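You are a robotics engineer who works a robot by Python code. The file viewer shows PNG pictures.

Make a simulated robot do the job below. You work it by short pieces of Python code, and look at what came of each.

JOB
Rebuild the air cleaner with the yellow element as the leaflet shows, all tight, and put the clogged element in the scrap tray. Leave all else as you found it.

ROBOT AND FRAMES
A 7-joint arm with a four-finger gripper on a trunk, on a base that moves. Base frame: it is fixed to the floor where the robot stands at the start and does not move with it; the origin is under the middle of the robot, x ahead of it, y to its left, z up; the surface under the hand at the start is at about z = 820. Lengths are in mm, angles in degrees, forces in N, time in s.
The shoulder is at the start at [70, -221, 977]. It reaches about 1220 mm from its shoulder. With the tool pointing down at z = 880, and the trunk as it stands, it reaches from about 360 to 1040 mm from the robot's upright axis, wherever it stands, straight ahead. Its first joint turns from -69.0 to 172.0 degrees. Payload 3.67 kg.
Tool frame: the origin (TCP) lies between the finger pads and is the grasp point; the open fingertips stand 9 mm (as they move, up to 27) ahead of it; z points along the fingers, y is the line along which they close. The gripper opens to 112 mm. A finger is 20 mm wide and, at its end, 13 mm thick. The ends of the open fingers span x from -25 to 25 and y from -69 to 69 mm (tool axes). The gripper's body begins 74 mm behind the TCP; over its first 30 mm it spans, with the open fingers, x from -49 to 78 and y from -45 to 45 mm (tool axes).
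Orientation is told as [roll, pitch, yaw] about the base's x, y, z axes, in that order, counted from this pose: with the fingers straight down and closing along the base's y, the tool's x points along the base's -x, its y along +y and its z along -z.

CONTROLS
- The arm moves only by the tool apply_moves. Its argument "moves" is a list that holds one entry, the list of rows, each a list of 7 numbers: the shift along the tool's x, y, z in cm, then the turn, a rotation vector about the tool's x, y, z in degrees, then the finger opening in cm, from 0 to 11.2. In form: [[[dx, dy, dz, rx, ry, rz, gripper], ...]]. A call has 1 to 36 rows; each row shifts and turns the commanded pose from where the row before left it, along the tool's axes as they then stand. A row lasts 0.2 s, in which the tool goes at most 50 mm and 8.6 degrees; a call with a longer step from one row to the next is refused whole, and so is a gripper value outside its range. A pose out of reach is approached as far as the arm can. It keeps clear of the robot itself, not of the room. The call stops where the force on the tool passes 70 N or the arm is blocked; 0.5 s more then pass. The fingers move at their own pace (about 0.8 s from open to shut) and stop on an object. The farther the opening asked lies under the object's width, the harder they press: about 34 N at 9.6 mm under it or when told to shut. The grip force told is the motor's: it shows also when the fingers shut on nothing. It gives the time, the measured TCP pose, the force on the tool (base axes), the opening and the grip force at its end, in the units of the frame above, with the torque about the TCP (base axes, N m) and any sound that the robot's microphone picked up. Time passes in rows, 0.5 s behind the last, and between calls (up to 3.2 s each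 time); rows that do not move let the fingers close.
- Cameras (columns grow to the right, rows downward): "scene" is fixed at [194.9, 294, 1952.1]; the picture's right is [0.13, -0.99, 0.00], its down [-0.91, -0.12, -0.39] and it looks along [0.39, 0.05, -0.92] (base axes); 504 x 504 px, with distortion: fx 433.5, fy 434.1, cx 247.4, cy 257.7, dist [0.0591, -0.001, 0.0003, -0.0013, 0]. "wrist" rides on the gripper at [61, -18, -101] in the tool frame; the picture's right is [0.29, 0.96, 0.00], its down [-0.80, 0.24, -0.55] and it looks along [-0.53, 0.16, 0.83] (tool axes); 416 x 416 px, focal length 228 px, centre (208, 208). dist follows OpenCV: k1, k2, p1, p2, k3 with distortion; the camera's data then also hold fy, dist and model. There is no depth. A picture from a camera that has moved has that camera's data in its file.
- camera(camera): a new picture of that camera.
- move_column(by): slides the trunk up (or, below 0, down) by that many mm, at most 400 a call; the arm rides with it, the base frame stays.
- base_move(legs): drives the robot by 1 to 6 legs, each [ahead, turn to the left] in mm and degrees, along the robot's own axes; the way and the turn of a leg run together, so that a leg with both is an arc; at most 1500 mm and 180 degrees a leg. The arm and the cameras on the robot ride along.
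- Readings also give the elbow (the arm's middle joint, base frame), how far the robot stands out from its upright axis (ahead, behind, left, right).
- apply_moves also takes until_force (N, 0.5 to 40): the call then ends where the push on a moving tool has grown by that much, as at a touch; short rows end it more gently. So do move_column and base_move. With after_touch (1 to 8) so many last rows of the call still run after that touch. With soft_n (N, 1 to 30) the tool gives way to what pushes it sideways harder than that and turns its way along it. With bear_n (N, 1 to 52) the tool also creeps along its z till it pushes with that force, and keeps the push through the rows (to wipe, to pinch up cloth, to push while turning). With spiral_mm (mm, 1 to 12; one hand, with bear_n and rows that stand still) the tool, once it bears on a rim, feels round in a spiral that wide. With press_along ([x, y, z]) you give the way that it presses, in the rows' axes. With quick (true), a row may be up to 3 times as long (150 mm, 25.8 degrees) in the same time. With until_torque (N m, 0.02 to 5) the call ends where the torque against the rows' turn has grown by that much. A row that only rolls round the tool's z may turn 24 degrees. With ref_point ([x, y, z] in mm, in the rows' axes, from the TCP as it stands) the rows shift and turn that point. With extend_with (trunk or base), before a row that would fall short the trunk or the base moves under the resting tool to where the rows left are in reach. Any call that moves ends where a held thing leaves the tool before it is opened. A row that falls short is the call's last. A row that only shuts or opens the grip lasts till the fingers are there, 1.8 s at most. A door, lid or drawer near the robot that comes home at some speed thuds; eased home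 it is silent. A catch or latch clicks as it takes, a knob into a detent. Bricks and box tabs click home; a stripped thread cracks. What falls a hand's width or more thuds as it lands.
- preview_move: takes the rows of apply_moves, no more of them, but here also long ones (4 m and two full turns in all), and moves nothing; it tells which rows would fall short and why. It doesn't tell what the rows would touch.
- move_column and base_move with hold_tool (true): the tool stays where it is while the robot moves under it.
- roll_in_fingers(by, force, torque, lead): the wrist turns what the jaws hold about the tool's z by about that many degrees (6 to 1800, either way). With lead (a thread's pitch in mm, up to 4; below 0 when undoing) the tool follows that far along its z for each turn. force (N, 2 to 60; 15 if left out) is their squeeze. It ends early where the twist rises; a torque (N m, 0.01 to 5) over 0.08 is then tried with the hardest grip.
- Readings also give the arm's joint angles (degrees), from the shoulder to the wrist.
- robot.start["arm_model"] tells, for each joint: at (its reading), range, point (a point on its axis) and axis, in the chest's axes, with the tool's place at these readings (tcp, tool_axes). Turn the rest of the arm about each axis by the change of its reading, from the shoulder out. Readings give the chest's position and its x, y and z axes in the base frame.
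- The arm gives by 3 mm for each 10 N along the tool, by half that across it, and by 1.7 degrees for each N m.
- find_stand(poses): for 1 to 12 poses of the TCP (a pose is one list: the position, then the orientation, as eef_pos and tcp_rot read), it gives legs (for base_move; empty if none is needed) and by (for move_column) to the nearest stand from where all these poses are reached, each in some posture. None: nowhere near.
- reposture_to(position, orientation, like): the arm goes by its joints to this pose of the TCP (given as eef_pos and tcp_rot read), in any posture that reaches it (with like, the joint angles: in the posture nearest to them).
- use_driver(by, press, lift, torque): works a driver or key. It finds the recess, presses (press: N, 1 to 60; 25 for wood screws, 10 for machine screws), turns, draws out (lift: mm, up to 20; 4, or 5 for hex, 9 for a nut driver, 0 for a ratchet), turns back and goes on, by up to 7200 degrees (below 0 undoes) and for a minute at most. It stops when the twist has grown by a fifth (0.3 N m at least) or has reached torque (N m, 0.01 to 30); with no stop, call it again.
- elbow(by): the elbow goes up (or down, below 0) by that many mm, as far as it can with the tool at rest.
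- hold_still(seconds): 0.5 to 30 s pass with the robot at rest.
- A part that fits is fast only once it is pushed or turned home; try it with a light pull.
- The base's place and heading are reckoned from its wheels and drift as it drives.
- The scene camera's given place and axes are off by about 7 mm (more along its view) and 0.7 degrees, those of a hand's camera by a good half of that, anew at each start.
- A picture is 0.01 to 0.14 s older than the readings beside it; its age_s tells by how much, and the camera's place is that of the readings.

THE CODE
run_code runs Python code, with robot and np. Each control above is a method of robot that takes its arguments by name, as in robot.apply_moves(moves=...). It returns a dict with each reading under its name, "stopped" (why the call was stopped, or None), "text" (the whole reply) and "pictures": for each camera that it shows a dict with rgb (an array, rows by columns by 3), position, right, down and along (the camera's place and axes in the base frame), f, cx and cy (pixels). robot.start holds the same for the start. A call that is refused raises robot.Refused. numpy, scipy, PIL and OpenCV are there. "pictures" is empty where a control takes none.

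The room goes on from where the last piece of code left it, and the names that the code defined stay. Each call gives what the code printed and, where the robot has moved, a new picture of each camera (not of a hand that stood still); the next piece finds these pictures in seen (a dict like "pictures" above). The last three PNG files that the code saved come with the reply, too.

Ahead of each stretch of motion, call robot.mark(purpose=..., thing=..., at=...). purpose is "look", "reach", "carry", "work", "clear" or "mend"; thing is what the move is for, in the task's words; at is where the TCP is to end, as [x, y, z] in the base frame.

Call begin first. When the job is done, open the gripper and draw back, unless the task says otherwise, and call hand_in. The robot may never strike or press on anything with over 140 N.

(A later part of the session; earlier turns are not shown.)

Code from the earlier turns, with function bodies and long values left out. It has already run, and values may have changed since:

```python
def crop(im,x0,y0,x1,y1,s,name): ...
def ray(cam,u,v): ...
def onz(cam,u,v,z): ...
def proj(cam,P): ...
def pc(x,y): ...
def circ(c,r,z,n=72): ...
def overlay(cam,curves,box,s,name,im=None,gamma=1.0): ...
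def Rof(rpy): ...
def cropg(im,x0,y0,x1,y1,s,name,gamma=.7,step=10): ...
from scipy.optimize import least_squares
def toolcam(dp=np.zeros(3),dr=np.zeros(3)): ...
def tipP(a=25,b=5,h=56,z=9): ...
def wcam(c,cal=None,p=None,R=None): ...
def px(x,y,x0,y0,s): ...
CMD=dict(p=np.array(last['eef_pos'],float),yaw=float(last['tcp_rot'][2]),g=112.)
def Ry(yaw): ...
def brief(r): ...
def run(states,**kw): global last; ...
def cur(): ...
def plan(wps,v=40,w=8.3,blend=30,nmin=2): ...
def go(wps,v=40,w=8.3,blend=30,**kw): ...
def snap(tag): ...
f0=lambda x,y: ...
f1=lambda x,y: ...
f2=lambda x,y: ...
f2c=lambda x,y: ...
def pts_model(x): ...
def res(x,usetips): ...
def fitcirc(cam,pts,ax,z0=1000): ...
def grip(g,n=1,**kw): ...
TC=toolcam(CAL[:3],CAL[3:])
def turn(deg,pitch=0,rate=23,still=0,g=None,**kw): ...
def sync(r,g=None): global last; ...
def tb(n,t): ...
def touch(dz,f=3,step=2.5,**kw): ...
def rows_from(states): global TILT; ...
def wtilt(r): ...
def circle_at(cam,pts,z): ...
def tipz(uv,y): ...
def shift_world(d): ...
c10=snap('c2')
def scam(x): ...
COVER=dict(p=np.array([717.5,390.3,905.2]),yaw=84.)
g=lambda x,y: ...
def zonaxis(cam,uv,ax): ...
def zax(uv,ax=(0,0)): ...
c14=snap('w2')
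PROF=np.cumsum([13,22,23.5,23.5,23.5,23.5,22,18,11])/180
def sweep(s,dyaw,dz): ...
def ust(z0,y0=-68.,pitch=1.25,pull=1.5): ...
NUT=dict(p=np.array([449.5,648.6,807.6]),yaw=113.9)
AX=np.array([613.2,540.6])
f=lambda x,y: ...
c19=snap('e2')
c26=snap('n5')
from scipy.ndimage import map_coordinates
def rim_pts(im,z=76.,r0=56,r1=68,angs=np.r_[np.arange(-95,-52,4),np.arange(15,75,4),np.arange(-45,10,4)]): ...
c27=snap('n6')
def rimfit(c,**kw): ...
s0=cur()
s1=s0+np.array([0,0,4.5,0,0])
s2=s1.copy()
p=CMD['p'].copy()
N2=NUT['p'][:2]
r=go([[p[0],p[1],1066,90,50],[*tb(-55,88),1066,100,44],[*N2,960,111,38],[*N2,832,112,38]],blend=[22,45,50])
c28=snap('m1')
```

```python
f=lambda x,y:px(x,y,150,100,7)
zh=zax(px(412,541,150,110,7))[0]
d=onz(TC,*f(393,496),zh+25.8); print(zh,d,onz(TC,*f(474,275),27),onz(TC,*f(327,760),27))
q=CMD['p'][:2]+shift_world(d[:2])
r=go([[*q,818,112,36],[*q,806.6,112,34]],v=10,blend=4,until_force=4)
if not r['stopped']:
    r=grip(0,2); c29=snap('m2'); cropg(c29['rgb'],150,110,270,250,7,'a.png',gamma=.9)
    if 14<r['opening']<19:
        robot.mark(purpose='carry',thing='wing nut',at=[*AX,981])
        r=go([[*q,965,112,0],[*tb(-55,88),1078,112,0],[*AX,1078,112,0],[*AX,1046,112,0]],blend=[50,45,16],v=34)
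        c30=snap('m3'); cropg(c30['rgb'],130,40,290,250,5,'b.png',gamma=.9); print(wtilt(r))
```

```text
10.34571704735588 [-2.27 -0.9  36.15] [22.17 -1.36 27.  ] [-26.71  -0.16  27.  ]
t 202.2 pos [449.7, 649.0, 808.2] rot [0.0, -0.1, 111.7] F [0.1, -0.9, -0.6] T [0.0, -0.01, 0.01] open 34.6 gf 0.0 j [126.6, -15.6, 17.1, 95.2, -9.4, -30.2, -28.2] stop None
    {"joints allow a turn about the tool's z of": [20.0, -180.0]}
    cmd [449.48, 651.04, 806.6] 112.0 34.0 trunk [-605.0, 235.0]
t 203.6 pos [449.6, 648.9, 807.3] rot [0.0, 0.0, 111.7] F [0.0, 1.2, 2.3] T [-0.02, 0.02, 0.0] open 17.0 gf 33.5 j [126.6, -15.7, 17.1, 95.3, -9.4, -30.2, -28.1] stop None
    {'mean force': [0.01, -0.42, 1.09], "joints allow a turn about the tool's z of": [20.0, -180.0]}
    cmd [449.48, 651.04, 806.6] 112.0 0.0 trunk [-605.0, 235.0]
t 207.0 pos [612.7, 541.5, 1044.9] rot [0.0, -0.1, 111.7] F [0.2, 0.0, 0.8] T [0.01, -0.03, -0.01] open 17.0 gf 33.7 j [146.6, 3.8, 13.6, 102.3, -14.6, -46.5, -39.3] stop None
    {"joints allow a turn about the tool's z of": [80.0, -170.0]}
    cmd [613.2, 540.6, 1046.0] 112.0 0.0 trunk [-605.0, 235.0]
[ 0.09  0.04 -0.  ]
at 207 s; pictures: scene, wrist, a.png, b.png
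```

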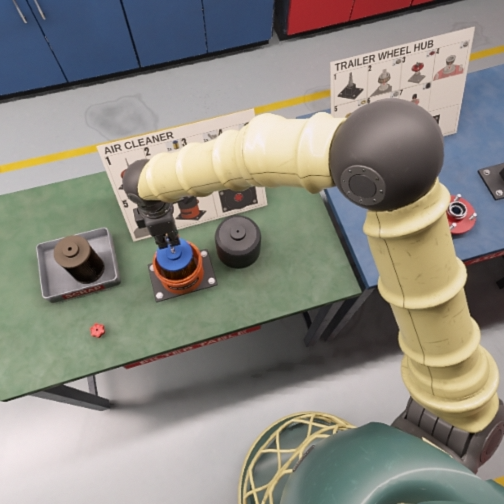

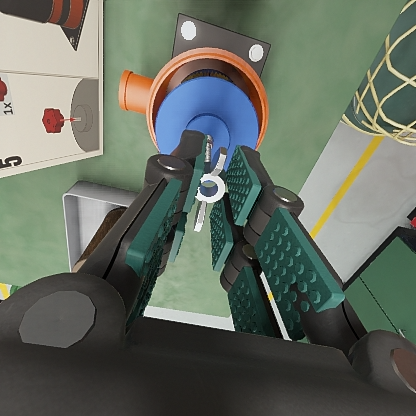

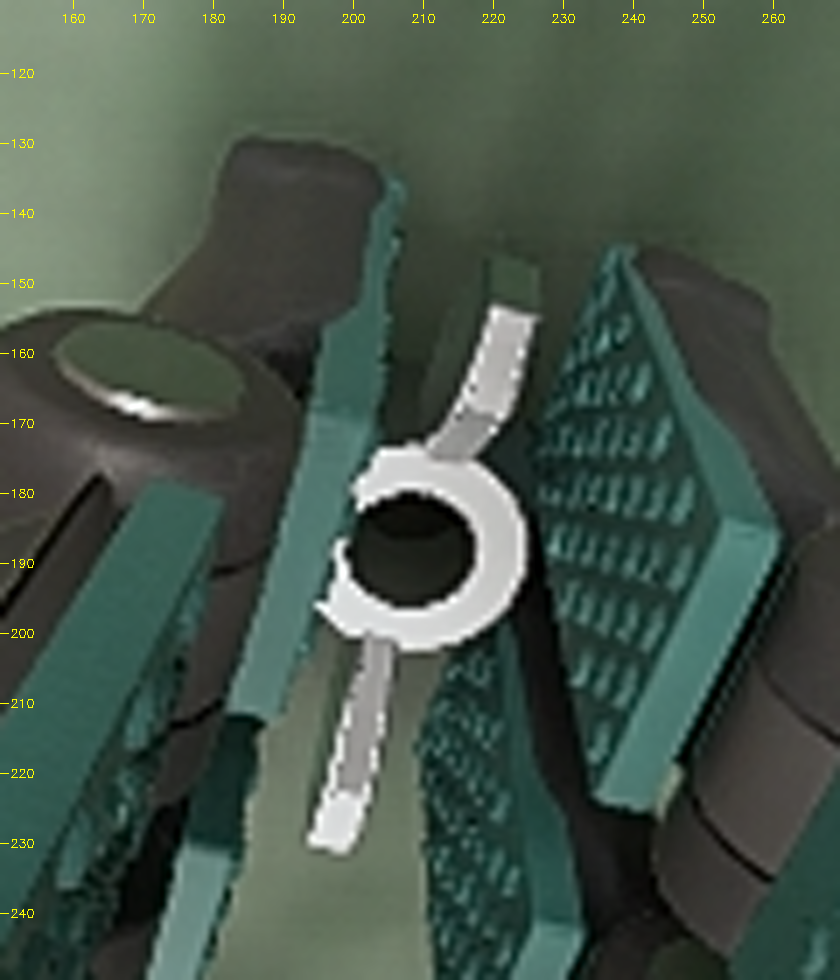

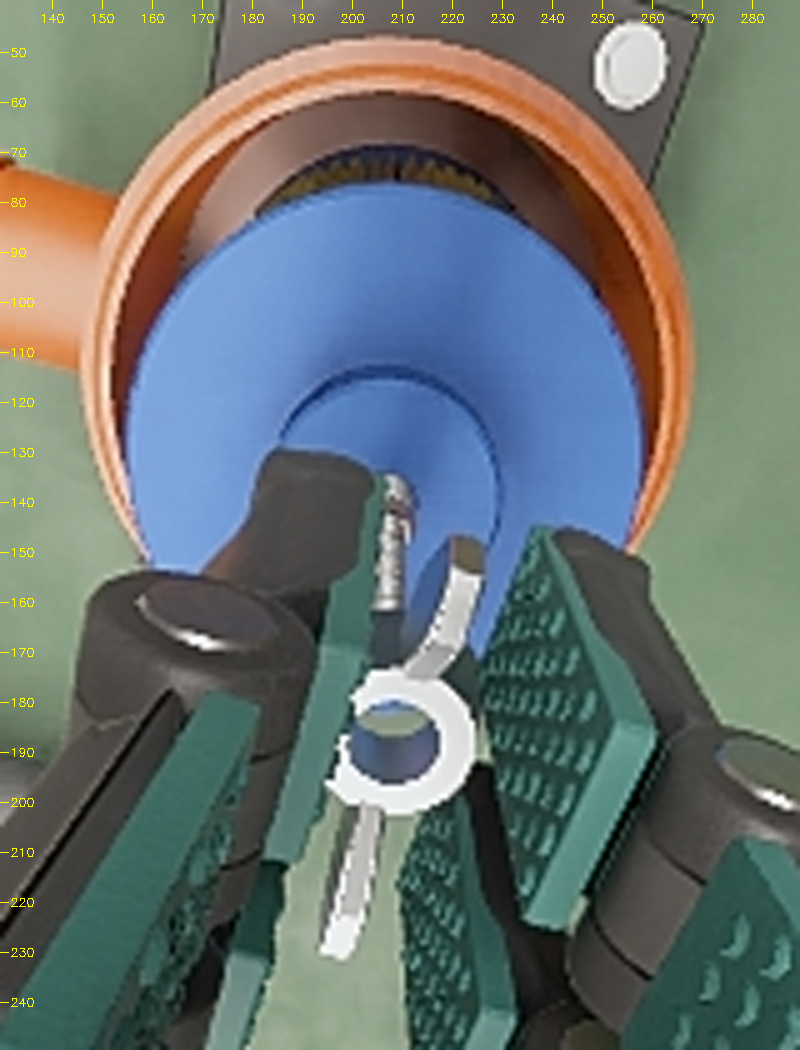

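```python
f=lambda x,y:px(x,y,130,40,5)
Z=1045.5
cpts=[f(*p) for p in [(385,183),(126,440),(644,440),(170,285),(600,292),(620,530)]]
a=circle_at(TC,cpts,Z-943)[0]; b=circle_at(TC,[f(*p) for p in [(388,378),(504,490),(283,445),(470,408),(310,405)]],Z-955)[0]
rm=circle_at(TC,[f(*p) for p in [(388,37),(80,370),(694,350),(170,130),(600,122)]],Z-890)[0]
print(a,b,rm); 
d=np.clip((a[:2]+b[:2])/2,-1.5,1.5)
A=CMD['p'][:2]+shift_world(d); z0=CMD['p'][2]
r=run([np.array([*A,z0-dz,112,0]) for dz in [2,4,6,8,10,13,17,22,27,32,37,42,46,49,51]],until_force=3)
c31=snap('m4'); cropg(c31['rgb'],150,110,270,250,7,'b.png',gamma=.9)
```

```text
[ 2.31 -2.3  45.11] [ 1.46 -1.02 19.51] [ 1.1  -1.22 65.68]
t 210.2 pos [614.2, 537.8, 994.0] rot [0.0, -0.1, 111.7] F [0.3, -0.8, 0.6] T [0.05, -0.01, -0.01] open 17.0 gf 33.4 j [143.0, 3.4, 12.7, 103.5, -15.4, -41.7, -38.9] stop None
    {"joints allow a turn about the tool's z of": [80.0, -170.0]}
    cmd [615.15, 539.77, 995.0] 112.0 0.0 trunk [-605.0, 235.0]
at 210 s; pictures: scene, wrist, b.png
```

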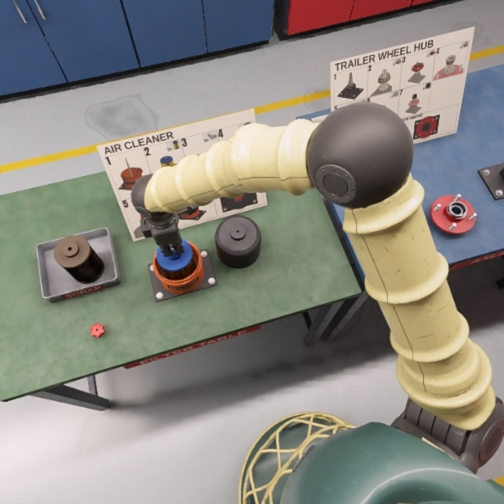

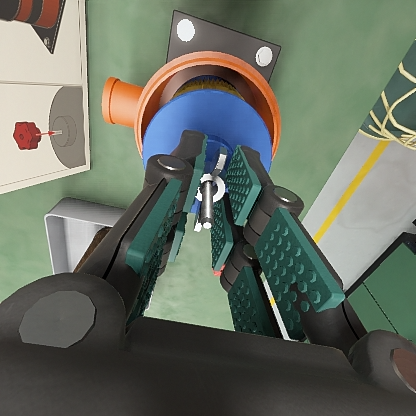

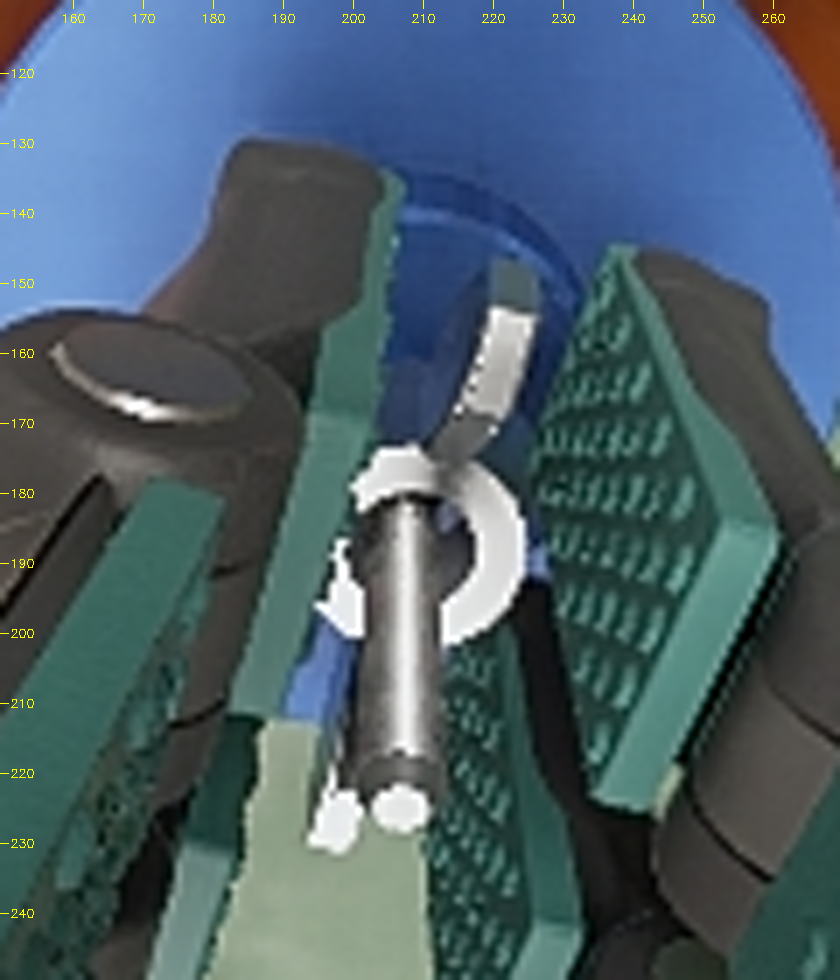

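```python
d=onz(TC,*px(399,807,150,110,7),-21.5); print(d)
A=CMD['p'][:2]+shift_world(np.clip(d[:2],-1.2,1.2)); z0=CMD['p'][2]
r=run([np.array([*A,z0-dz,112,0]) for dz in np.arange(1.5,20,1.5)],until_force=4)
c32=snap('m5'); cropg(c32['rgb'],150,110,270,260,6,'b.png',gamma=.9)
```

```text
[ -1.88  -0.19 -21.5 ]
t 212.7 pos [614.1, 541.5, 980.1] rot [0.1, -0.1, 111.7] F [-2.4, 0.0, -2.8] T [-0.05, 0.09, -0.01] open 17.0 gf 33.5 j [141.9, 3.1, 12.7, 103.4, -15.5, -40.7, -38.8] stop stopped in row 10: the force on the tool changed by as much as was asked; the commanded pose now lies on the row's line, as far along as the tool got
    {"joints allow a turn about the tool's z of": [90.0, -170.0], 'stopped in row 10': "the force on the tool changed by as much as was asked; the commanded pose now lies on the row's line, as far along as the tool got"}
    cmd [614.1, 541.5, 980.1] 111.7 0.0 trunk [-605.0, 235.0]
at 213 s; pictures: scene, wrist, b.png
```

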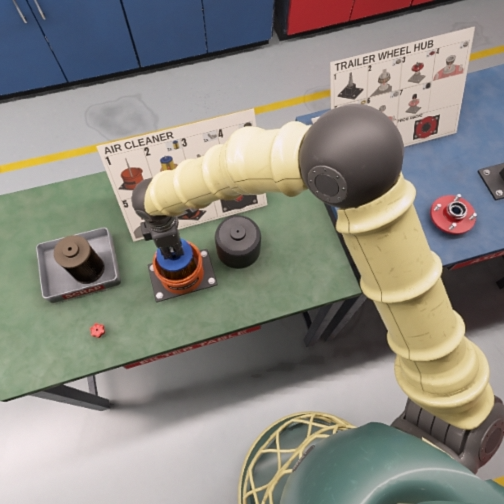

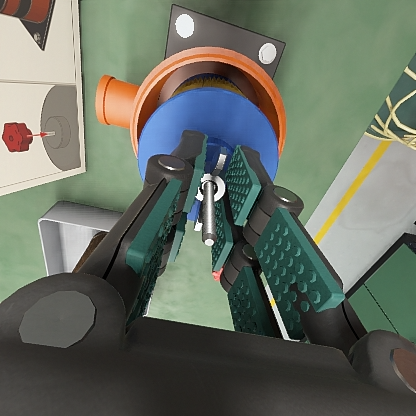

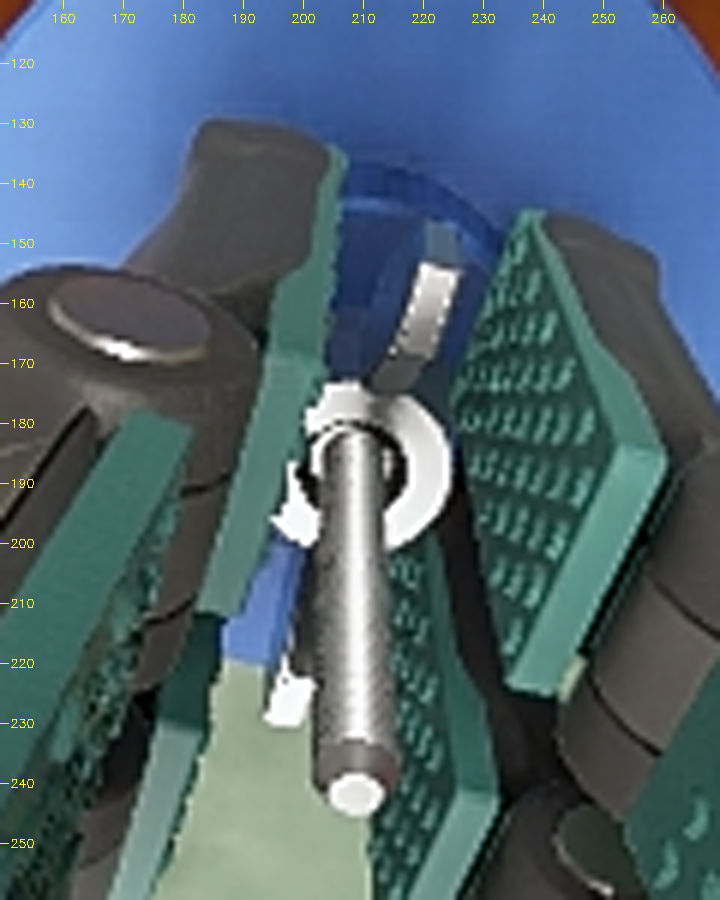

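```python
robot.mark(purpose='work',thing='wing nut',at=[*AX,976])
A=CMD['p'][:2]+[-.35,0]; ZN=CMD['p'][2]-.9
s=cur(); s[:2]=A; s[2]=ZN-.7
st=sweep(s,-180,-.625); r=run(st+[st[-1]]*2,until_torque=.25); K=1
c=snap('t1'); tiles=[c['rgb'][130:260,180:240]]
def tst(y0,deg=-180,tq=.25):
    global K
    s=cur(); s[4]=57; st=[s.copy()]
    e=np.array([*A,ZN-.625*K,y0,57]); st+=[s+(e-s)*u for u in PROF]
    e=e.copy(); e[4]=0; st+=[e]
    if deg: st+=sweep(e,deg,1.25*deg/360)
    K+=1
    return run(st,until_torque=tq)
if not r['stopped']:
    r=tst(112); c=snap('t2'); tiles.append(c['rgb'][130:260,180:240])
crop(np.hstack(tiles),0,0,60*len(tiles),130,5,'b.png')
```

```text
t 215.2 pos [614.2, 541.6, 979.7] rot [-0.1, -0.1, -68.3] F [-3.9, -0.4, 0.8] T [-0.01, 0.12, 0.03] open 16.4 gf 33.5 j [143.3, -13.6, -1.9, 103.2, 18.6, -41.4, 113.8] stop None
    {'mean force': [-3.59, -0.04, 0.71], "joints allow a turn about the tool's z of": [0.0, -350.0]}
    cmd [613.75, 541.5, 977.88] -68.3 0.0 trunk [-605.0, 235.0]
t 221.2 pos [614.1, 541.5, 979.7] rot [-0.1, 0.1, -67.9] F [-4.3, -2.2, 1.7] T [0.02, 0.17, 0.03] open 16.4 gf 33.5 j [143.4, -13.3, -1.6, 103.3, 18.0, -41.0, 113.7] stop None
    {"joints allow a turn about the tool's z of": [0.0, -350.0]}
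    cmd [613.75, 541.5, 977.95] -68.0 0.0 trunk [-605.0, 235.0]
at 221 s; pictures: scene, wrist, b.png
```

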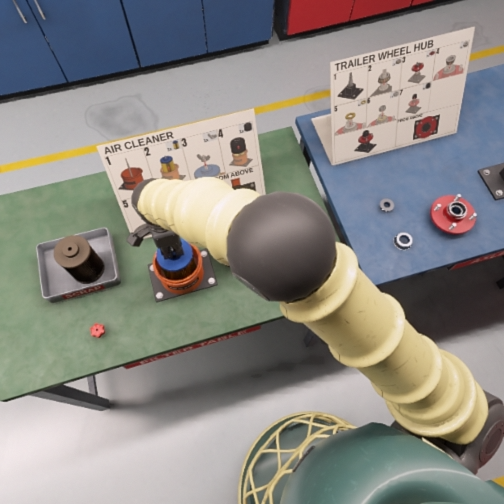

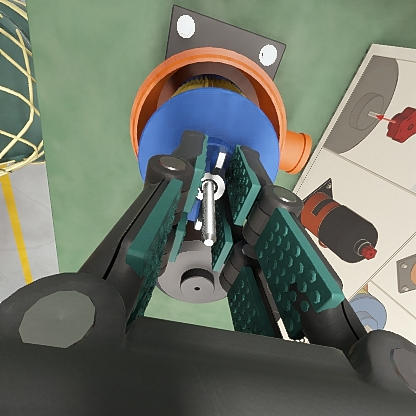

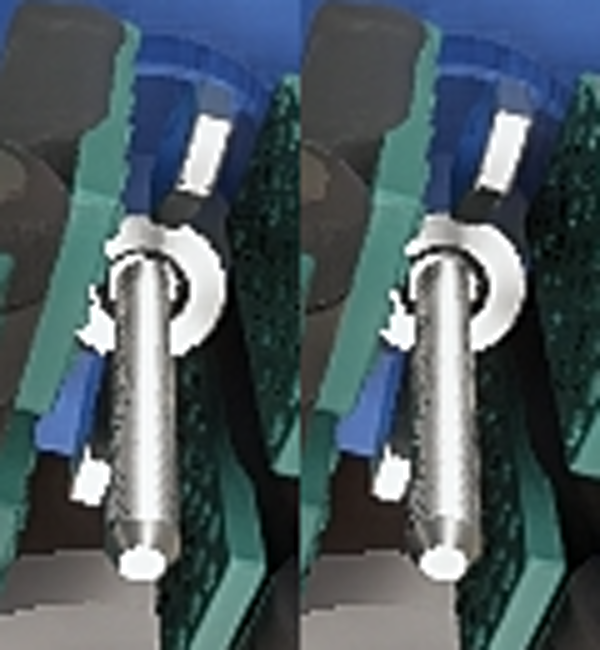

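```python
A=A+[-.5,-.15]
for i in range(3):
    r=tst(112); c=snap('t%d'%K); tiles.append(c['rgb'][130:260,180:240])
    if r['stopped']: break
print(K); crop(np.hstack(tiles+[c14['rgb'][130:260,180:240]]),0,0,60*(len(tiles)+1),130,4,'b.png')
```

```text
t 227.0 pos [614.6, 540.1, 979.7] rot [-0.1, 0.3, -68.1] F [-1.4, 2.3, 3.4] T [0.03, 0.04, 0.02] open 16.4 gf 33.7 j [143.4, -13.3, -1.7, 103.4, 18.4, -40.9, 113.5] stop None
    {"joints allow a turn about the tool's z of": [0.0, -350.0]}
    cmd [613.25, 541.35, 977.32] -68.0 0.0 trunk [-604.0, 236.0]
t 232.9 pos [613.6, 540.3, 978.1] rot [0.1, 0.2, -68.1] F [-3.7, 2.2, 1.7] T [0.01, 0.15, 0.02] open 16.4 gf 34.4 j [143.3, -13.6, -1.9, 103.5, 18.8, -40.7, 113.2] stop None
    {"joints allow a turn about the tool's z of": [0.0, -350.0]}
    cmd [613.25, 541.35, 976.7] -68.0 0.0 trunk [-604.0, 236.0]
t 238.7 pos [613.6, 540.4, 978.4] rot [0.0, 0.1, -67.8] F [-3.2, -1.2, 4.1] T [-0.01, -0.03, 0.04] open 16.1 gf 33.6 j [143.3, -13.7, -1.9, 103.4, 18.9, -40.9, 113.0] stop None
    {"joints allow a turn about the tool's z of": [0.0, -350.0]}
    cmd [613.25, 541.35, 976.08] -68.0 0.0 trunk [-604.0, 236.0]
5
at 239 s; pictures: scene, wrist, b.png
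```

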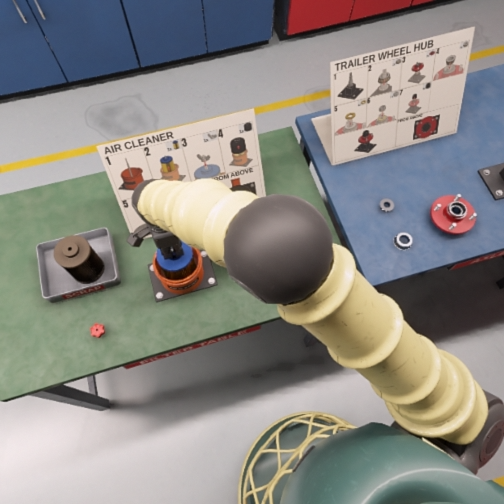

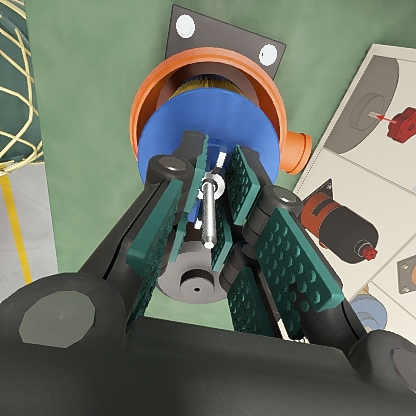

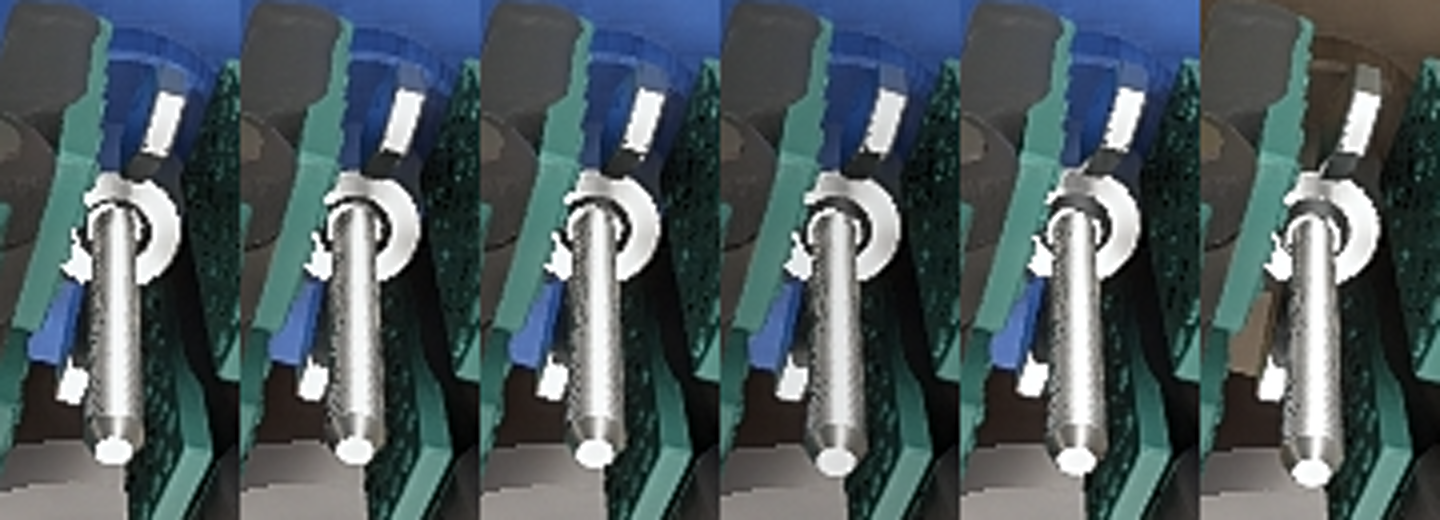

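```python
A=A+[-.3,0]; ZN+=.6
def tst2(y0,tq=.2,rate=10):
    global K
    s=cur(); s[4]=57; st=[s.copy()]
    e=np.array([*A,ZN-.625*K,y0,57]); st+=[s+(e-s)*u for u in PROF]
    e=e.copy(); e[4]=0; st+=[e]
    st+=[e+np.array([0,0,-1.25*a/360,-a,0]) for a in np.arange(rate,180.1,rate)]
    K+=1
    return run(st,until_torque=tq)
tiles=[]
for i in range(2):
    r=tst2(112); c=snap('t%d'%K); tiles.append(c['rgb'][130:260,180:240])
    if r['stopped']: break
print(K); crop(np.hstack(tiles+[c14['rgb'][130:260,180:240]]),0,0,60*(len(tiles)+1),130,6,'b.png')
```

```text
t 246.6 pos [613.1, 540.0, 979.0] rot [0.2, 0.2, -67.8] F [-0.3, 0.9, -0.1] T [0.03, 0.02, 0.01] open 15.5 gf 33.9 j [143.4, -13.9, -2.0, 103.5, 19.0, -40.8, 112.8] stop None
    {"joints allow a turn about the tool's z of": [0.0, -350.0]}
    cmd [612.95, 541.35, 976.05] -68.0 0.0 trunk [-605.0, 235.0]
t 251.1 pos [613.7, 541.0, 979.2] rot [0.5, -0.3, 94.2] F [0.2, -0.4, 2.1] T [0.02, 0.04, 0.04] open 15.5 gf 34.0 j [137.2, 16.3, 25.5, 103.4, -39.8, -47.5, -2.5] stop stopped in row 15: the torque grew by the amount asked; the commanded pose is now the measured one
    {"joints allow a turn about the tool's z of": [160.0, -190.0], 'stopped in row 15': 'the torque grew by the amount asked; the commanded pose is now the measured one'}
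    cmd [613.7, 541.0, 979.2] 94.2 0.0 trunk [-604.0, 236.0]
7
at 251 s; pictures: scene, wrist, b.png
```

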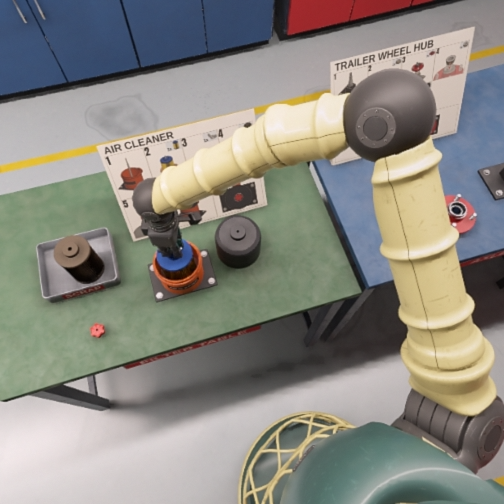

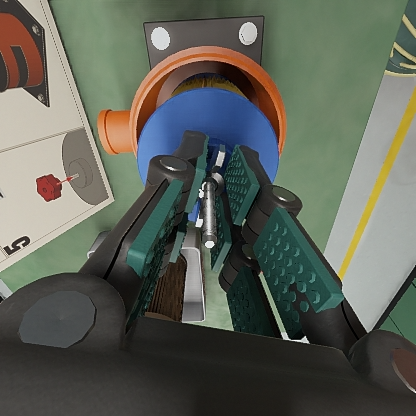

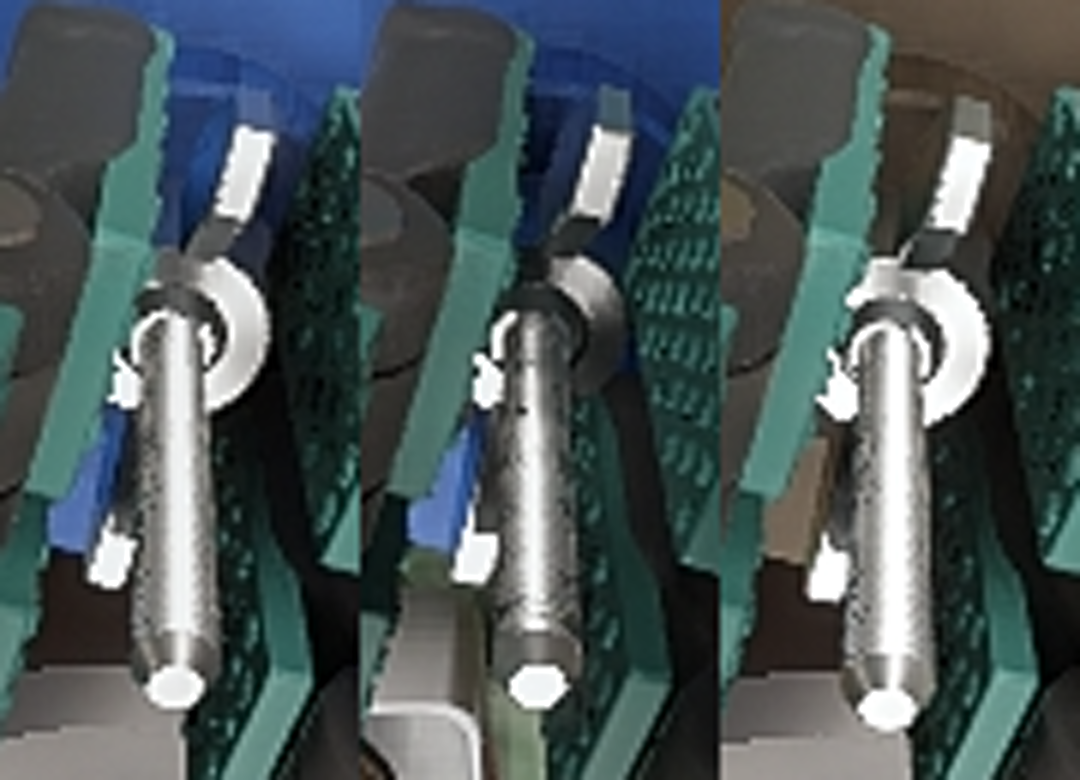

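```python
r=turn(-60,pitch=1.25,rate=2,until_torque=.6)
c33=snap('t8'); cropg(c33['rgb'],150,110,270,260,6,'b.png',gamma=.8); print(wtilt(r))
```

```text
t 255.6 pos [613.5, 540.5, 980.5] rot [0.4, -0.3, 74.8] F [0.1, 2.5, -0.5] T [-0.12, 0.0, 0.14] open 15.5 gf 33.7 j [138.8, 13.3, 22.3, 103.5, -34.5, -45.2, 13.0] stop stopped in row 11: the torque grew by the amount asked; the commanded pose is now the measured one
    {"joints allow a turn about the tool's z of": [140.0, -210.0], 'stopped in row 11': 'the torque grew by the amount asked; the commanded pose is now the measured one'}
    cmd [613.5, 540.5, 980.5] 74.8 0.0 trunk [-604.0, 236.0]
[0.39 0.31 0.  ]
at 256 s; pictures: scene, wrist, b.png
```

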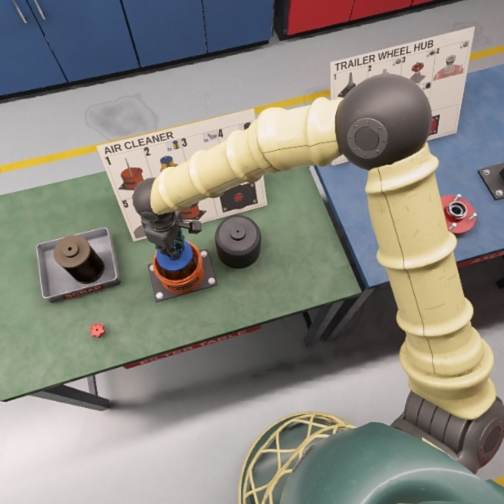

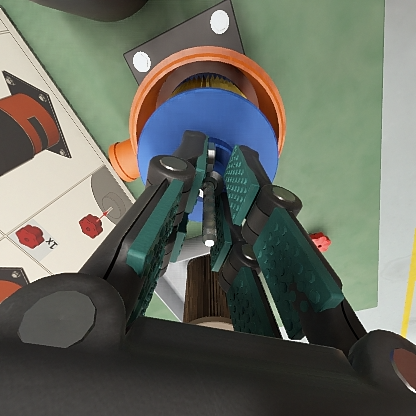

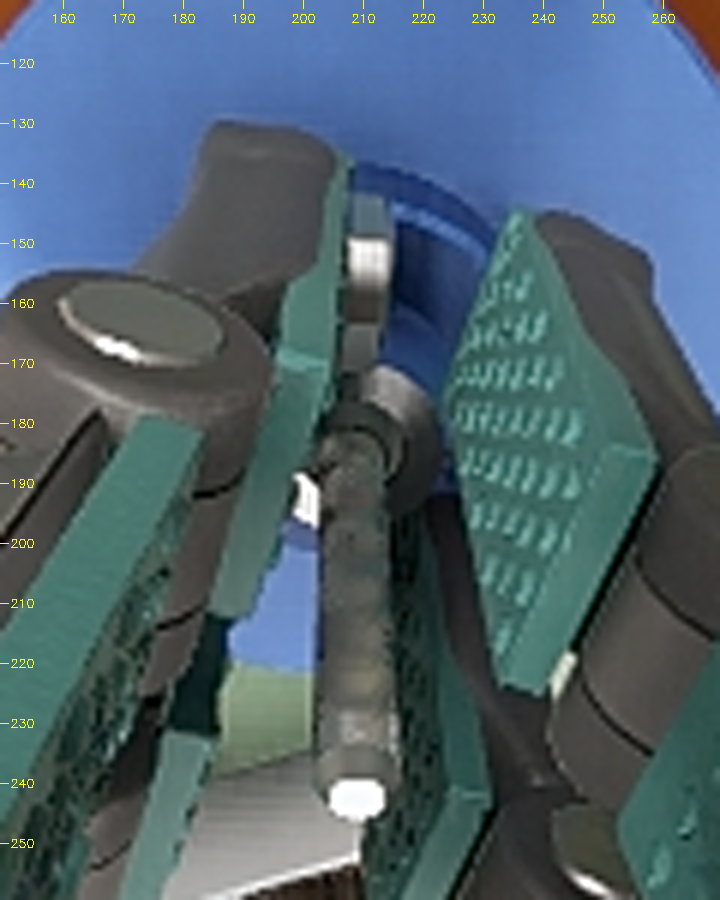

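```python
robot.mark(purpose='clear',thing='wing nut',at=[*AX,1060])
grip(40)
robot.mark(purpose='reach',thing='cover',at=list(COVER['p']))
TILT=np.array([-.33,-.35,0]); p=CMD['p'].copy(); C2=COVER['p'][:2]
r=go([[p[0],p[1],1064,76,46],[*tb(18,-95),1062,80,56],[*C2,1000,84,60],[*C2,930,84,60]],blend=[22,45,40])
c34=snap('v1'); cropg(c34['rgb'],130,80,290,250,6,'b.png',gamma=.8); print(wtilt(r)); cropg(c34['scene'],140,215,230,305,10,'a.png',gamma=.8)
```

```text
t 256.1 pos [614.1, 539.9, 980.9] rot [0.4, -0.3, 74.7] F [0.0, 0.3, 1.3] T [-0.02, 0.0, 0.02] open 40.5 gf 0.0 j [138.8, 13.3, 22.2, 103.5, -34.5, -45.2, 13.0] stop None
    {'mean force': [-0.56, 0.41, 0.03], "joints allow a turn about the tool's z of": [140.0, -210.0]}
    cmd [613.5, 540.5, 980.5] 74.8 40.0 trunk [-604.0, 236.0]
t 259.3 pos [716.7, 389.1, 927.5] rot [0.1, -0.1, 83.6] F [0.1, 0.2, -0.6] T [0.01, 0.02, -0.01] open 58.6 gf 0.0 j [141.9, 27.5, 11.3, 112.4, -47.0, -40.5, 0.3] stop None
    {"joints allow a turn about the tool's z of": [240.0, -190.0]}
    cmd [717.5, 390.3, 930.0] 84.0 60.0 trunk [-604.0, 236.0]
[0.11 0.09 0.  ]
at 259 s; pictures: scene, wrist, b.png, a.png
```

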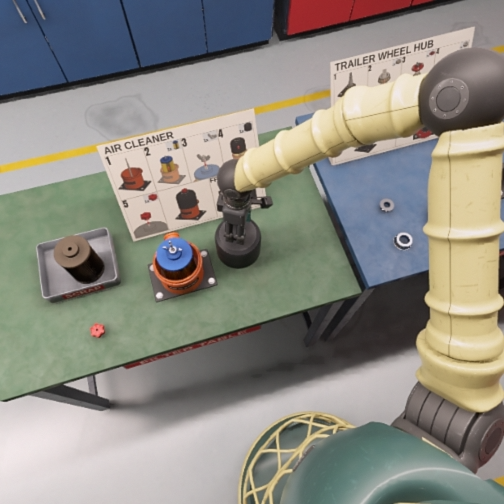

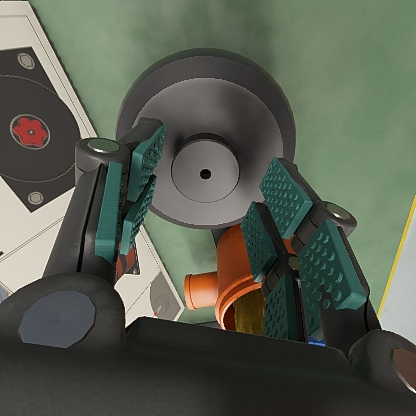

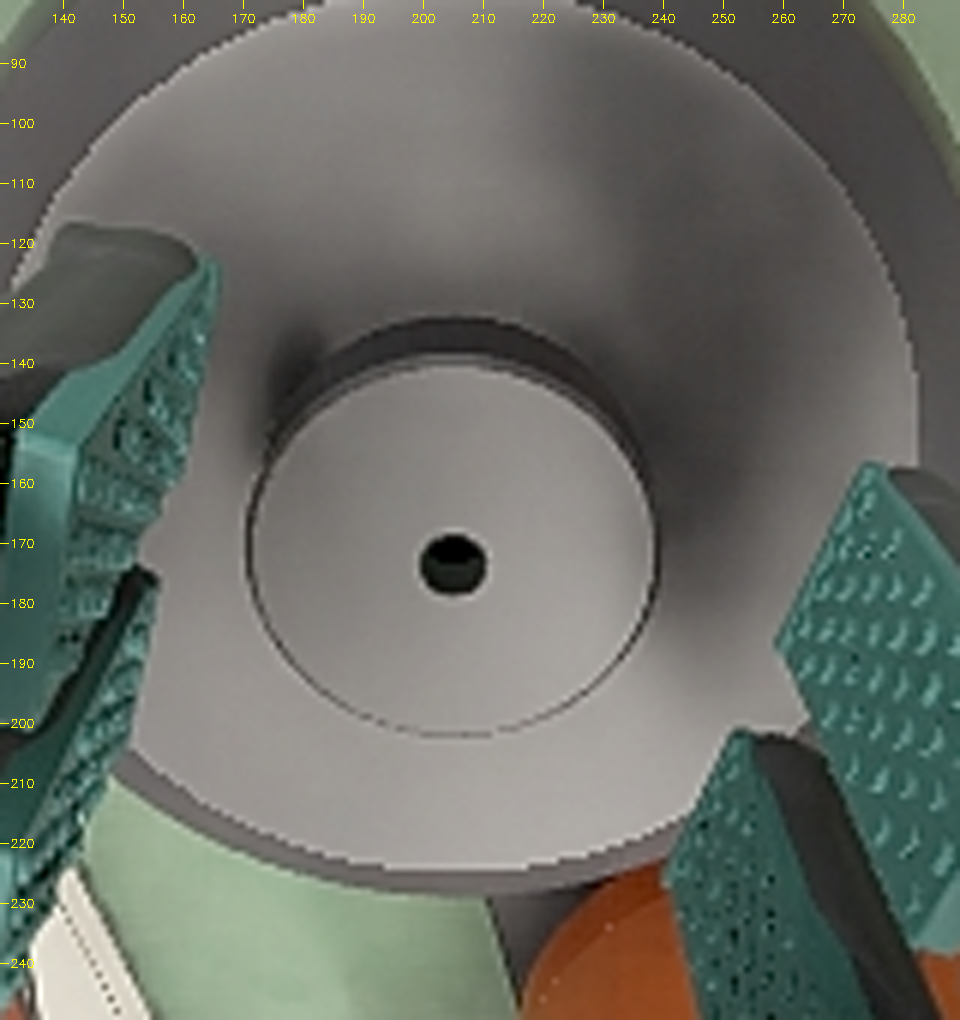

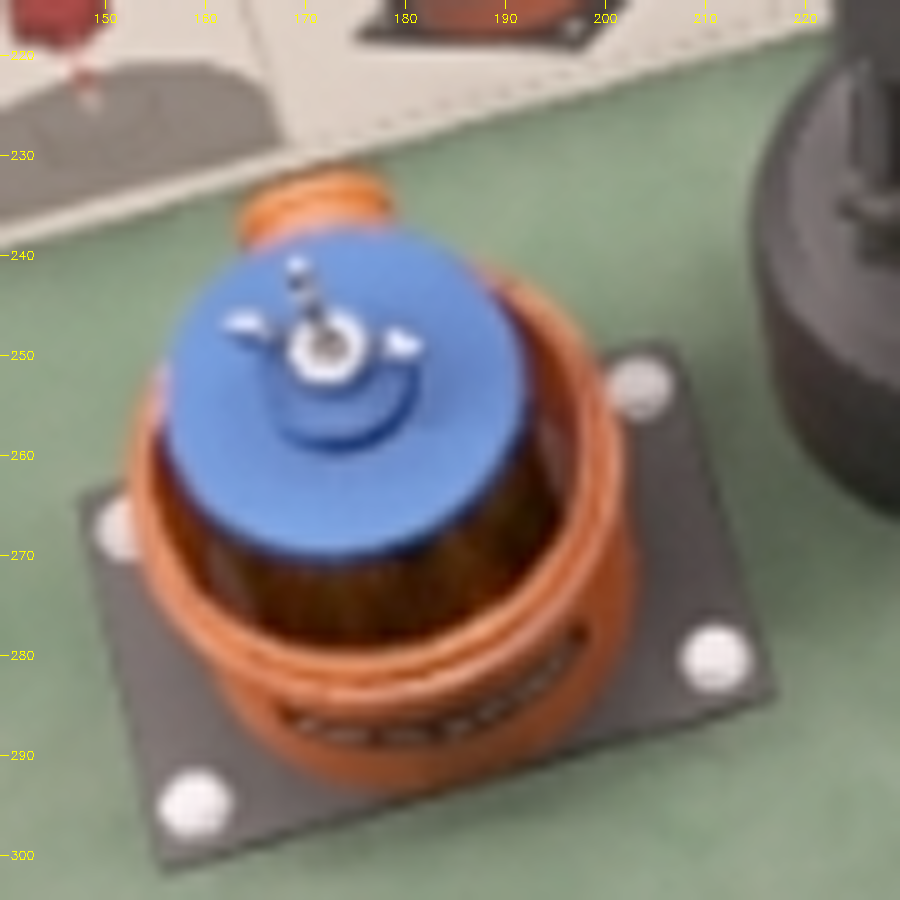

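```python
f=lambda x,y:px(x,y,130,80,6); f5=lambda x,y:px(x,y,140,110,5)
zr=zax(f5(343,400))[0]; ref=circle_at(TC,[f5(*p) for p in [(345,199),(148,385),(543,385),(345,555)]],zr)[0]; print(zr,ref)
bp=[f(*p) for p in [(455,353),(245,545),(662,545),(455,737)]]
zz=least_squares(lambda z:circle_at(TC,bp,z[0])[0][2]-ref[2],[30.],diff_step=1e-2).x[0]; print(zz)
zz=(zz+zr+22.8)/2; d=onz(TC,*f(453,565),zz); print(zz,d)
q=CMD['p'][:2]+shift_world(d[:2]); zg=CMD['p'][2]-(zz-zr)+.3
r=go([[*q,zg+12,84,59],[*q,zg,84,58]],v=10,blend=4,until_force=4)
if not r['stopped']: r=grip(25,2)
c35=snap('v2'); cropg(c35['rgb'],140,110,310,280,5,'b.png',gamma=.6)
```

```text
7.24665616289623 [ 0.74  0.1  21.58]
28.521602505868007
29.284129334382115 [-1.52 -1.48 29.28]
t 260.8 pos [718.4, 390.3, 906.4] rot [0.1, -0.1, 83.6] F [0.0, 0.2, -0.4] T [-0.01, 0.01, -0.02] open 58.6 gf 0.0 j [139.7, 26.9, 10.9, 111.9, -47.5, -38.5, 0.6] stop None
    {"joints allow a turn about the tool's z of": [250.0, -190.0]}
    cmd [719.13, 391.66, 908.26] 84.0 58.0 trunk [-604.0, 236.0]
t 261.8 pos [718.8, 390.4, 906.1] rot [0.1, -0.1, 83.6] F [0.1, 0.3, 0.5] T [-0.11, -0.01, -0.03] open 41.9 gf 33.6 j [139.7, 27.0, 10.9, 111.9, -47.5, -38.5, 0.5] stop None
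    {'mean force': [-0.23, 0.08, 0.23], "joints allow a turn about the tool's z of": [250.0, -190.0]}
    cmd [719.13, 391.66, 908.26] 84.0 25.0 trunk [-604.0, 236.0]
at 262 s; pictures: scene, wrist, b.png
```

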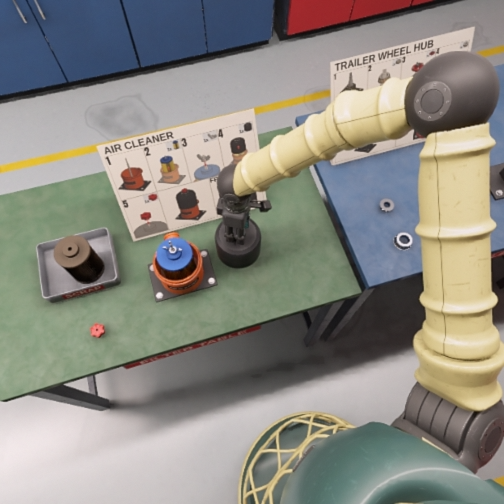

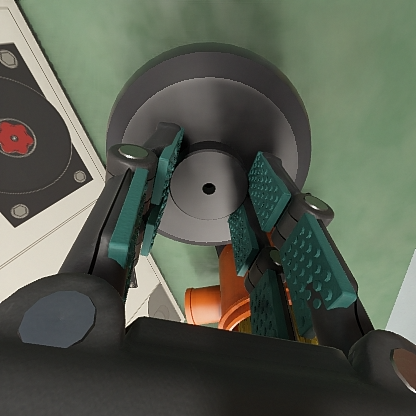

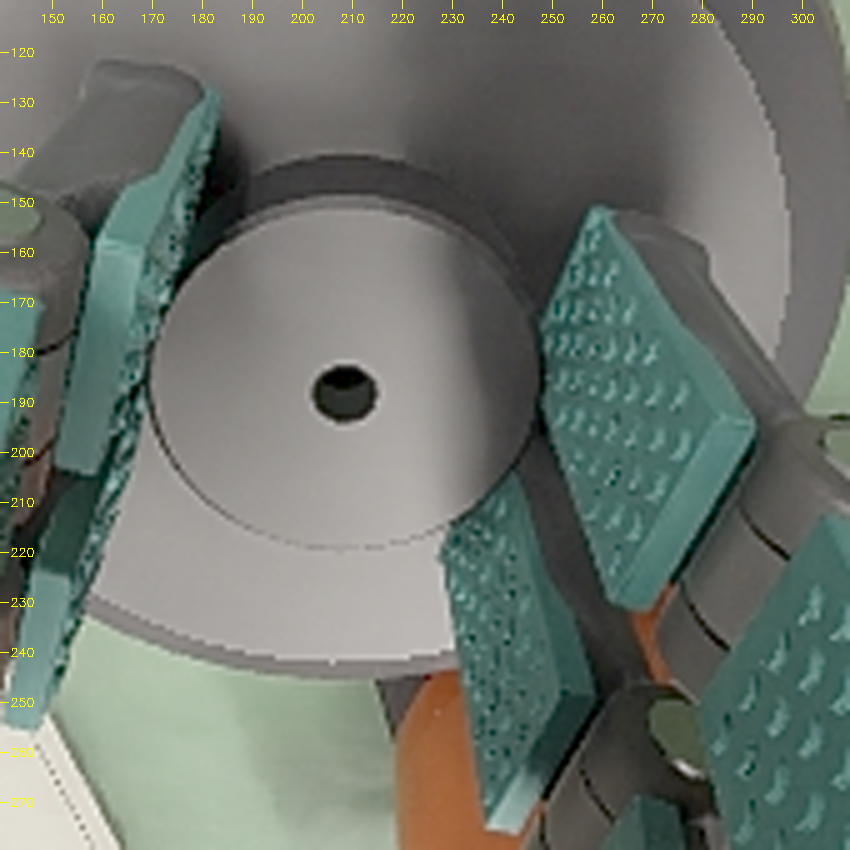

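```python
robot.mark(purpose='carry',thing='cover',at=[*AX,1006])
CMD['p']+=np.array([-.5,-1.1,-2.0]); q=CMD['p'][:2].copy(); AX=np.array([613.5,540.7])
r=go([[*q,1085,98,25],[*tb(24,-125),1185,118,25],[*AX,1195,142,25],[*AX,1048,144,25]],blend=[50,45,28],v=30)
c36=snap('v3'); print(wtilt(r))
cropg(c36['rgb'],100,0,320,130,5,'a.png',gamma=.8); cropg(c10['rgb'],100,0,320,130,5,'b.png',gamma=.8); cropg(c36['rgb'],140,110,310,280,5,'c.png',gamma=.6)
```

```text
t 266.5 pos [615.2, 541.8, 1049.6] rot [0.0, 0.1, 143.5] F [0.3, -0.2, -2.5] T [-0.02, 0.01, -0.01] open 41.9 gf 34.0 j [137.9, 23.2, 34.8, 101.7, -46.5, -59.2, -46.9] stop None
    {"joints allow a turn about the tool's z of": [200.0, -140.0]}
    cmd [613.5, 540.7, 1048.0] 144.0 25.0 trunk [-604.0, 236.0]
[-0.06 -0.08 -0.  ]
at 266 s; pictures: scene, wrist, a.png, b.png, c.png
```

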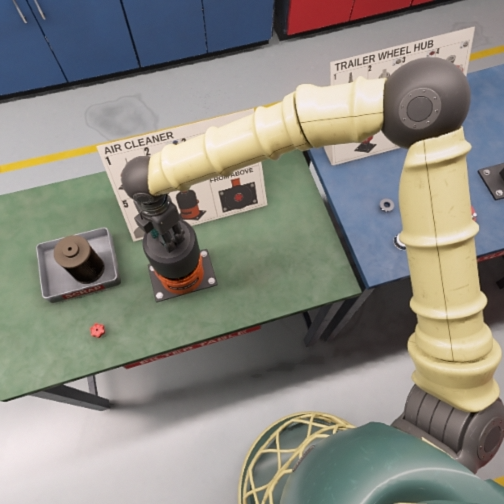

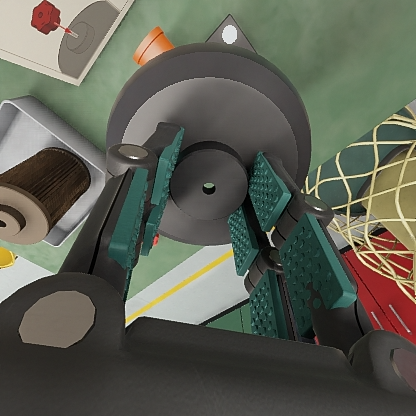

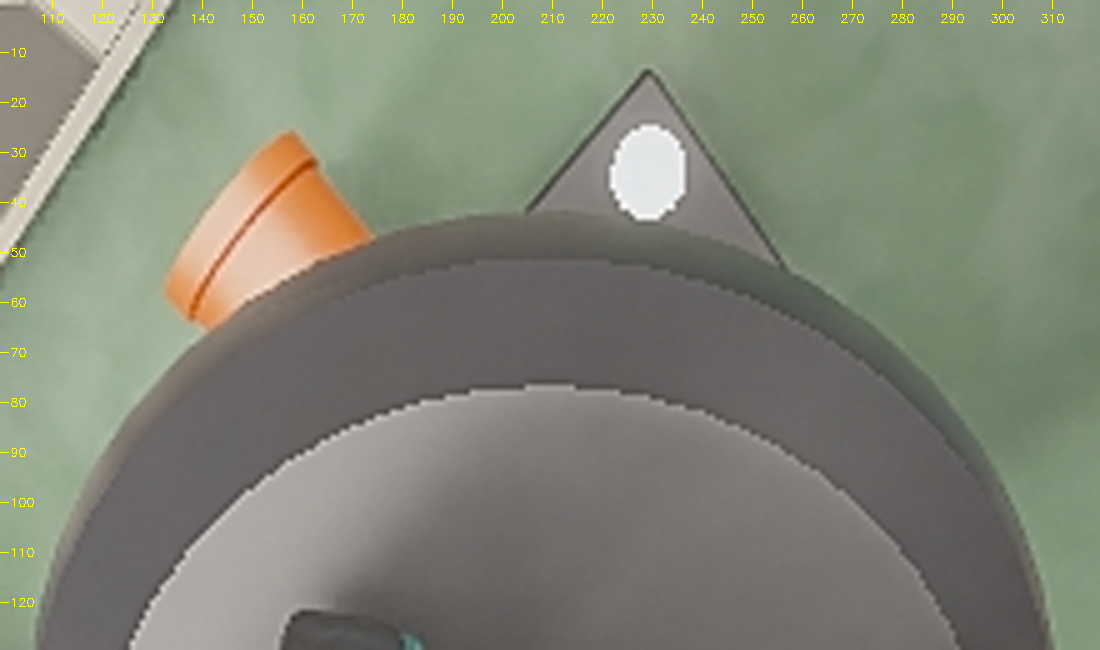

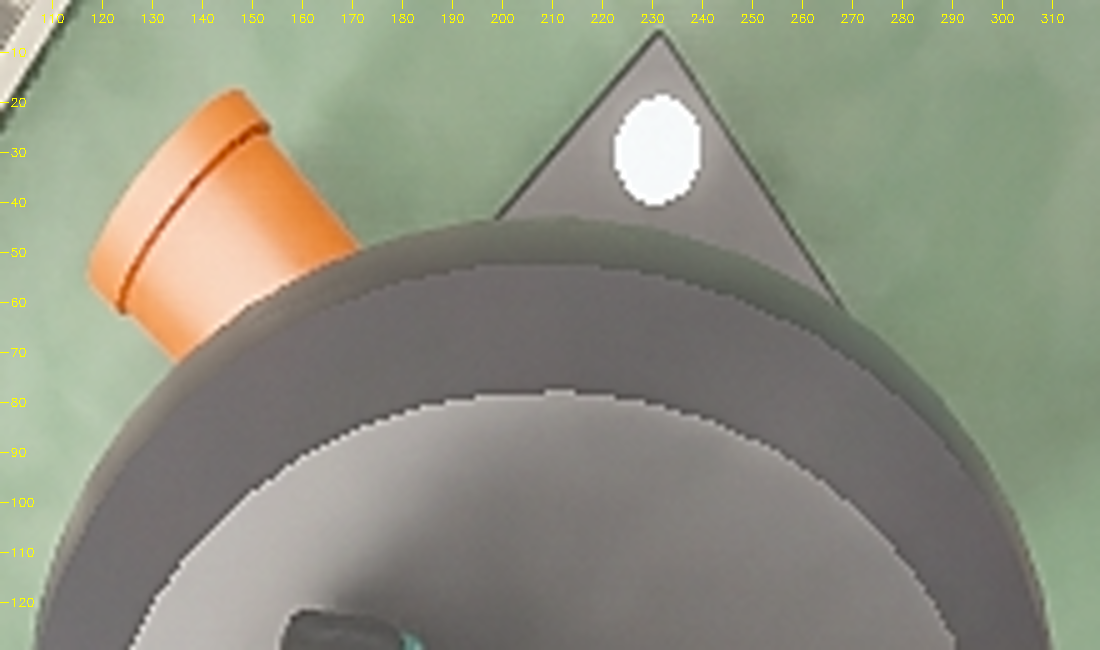

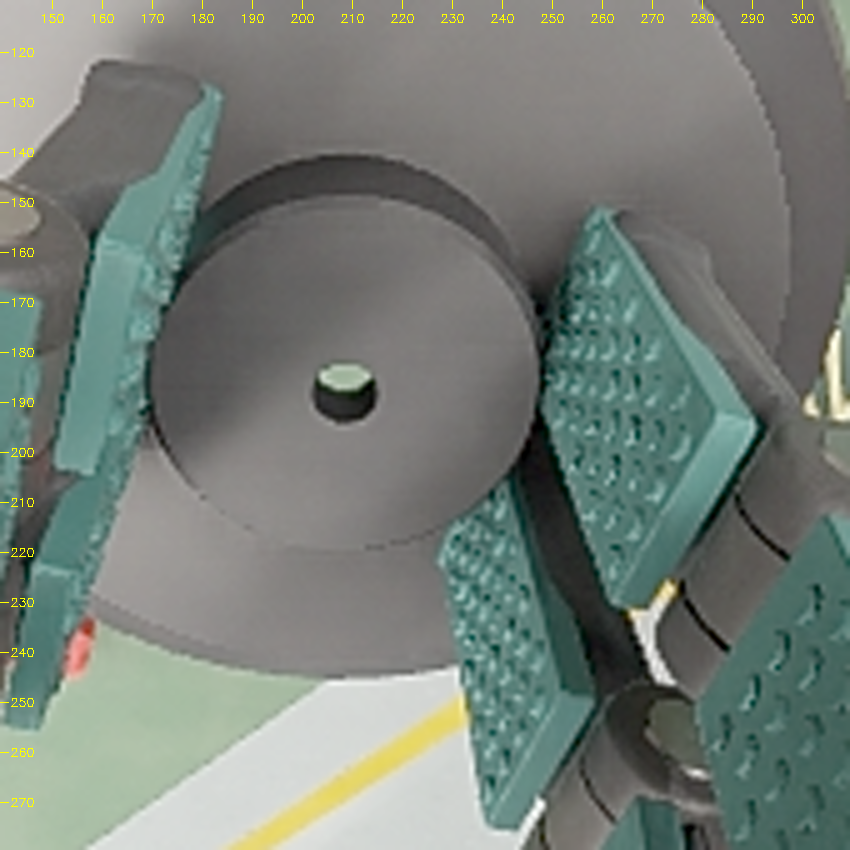

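```python
f=lambda x,y:px(x,y,100,0,5)
pairs=[((658,150),(647.5,172.5),799),((660,29),(649,68),793),((270,127),(319,163),850),((122,313),(192,320),850)]
Wa=wcam(c10,p=np.array([0,0,1006.])); Wb=wcam(c36,p=np.array([0,0,1049.]))
D=np.array([onz(Wb,*f(*b),z)-onz(Wa,*f(*a),z) for a,b,z in pairs]); print(D, D.mean(0)); print(np.array(c10['p'])-c36['p'])
```

```text
[[-1.57 -0.76  0.  ]
 [-1.6  -0.92  0.  ]
 [-2.08 -1.04  0.  ]
 [-1.97 -1.33  0.  ]] [-1.81 -1.01  0.  ]
[ -1.6  -0.8 -43.1]
at 266 s; pictures: none, as the robot has not moved
```

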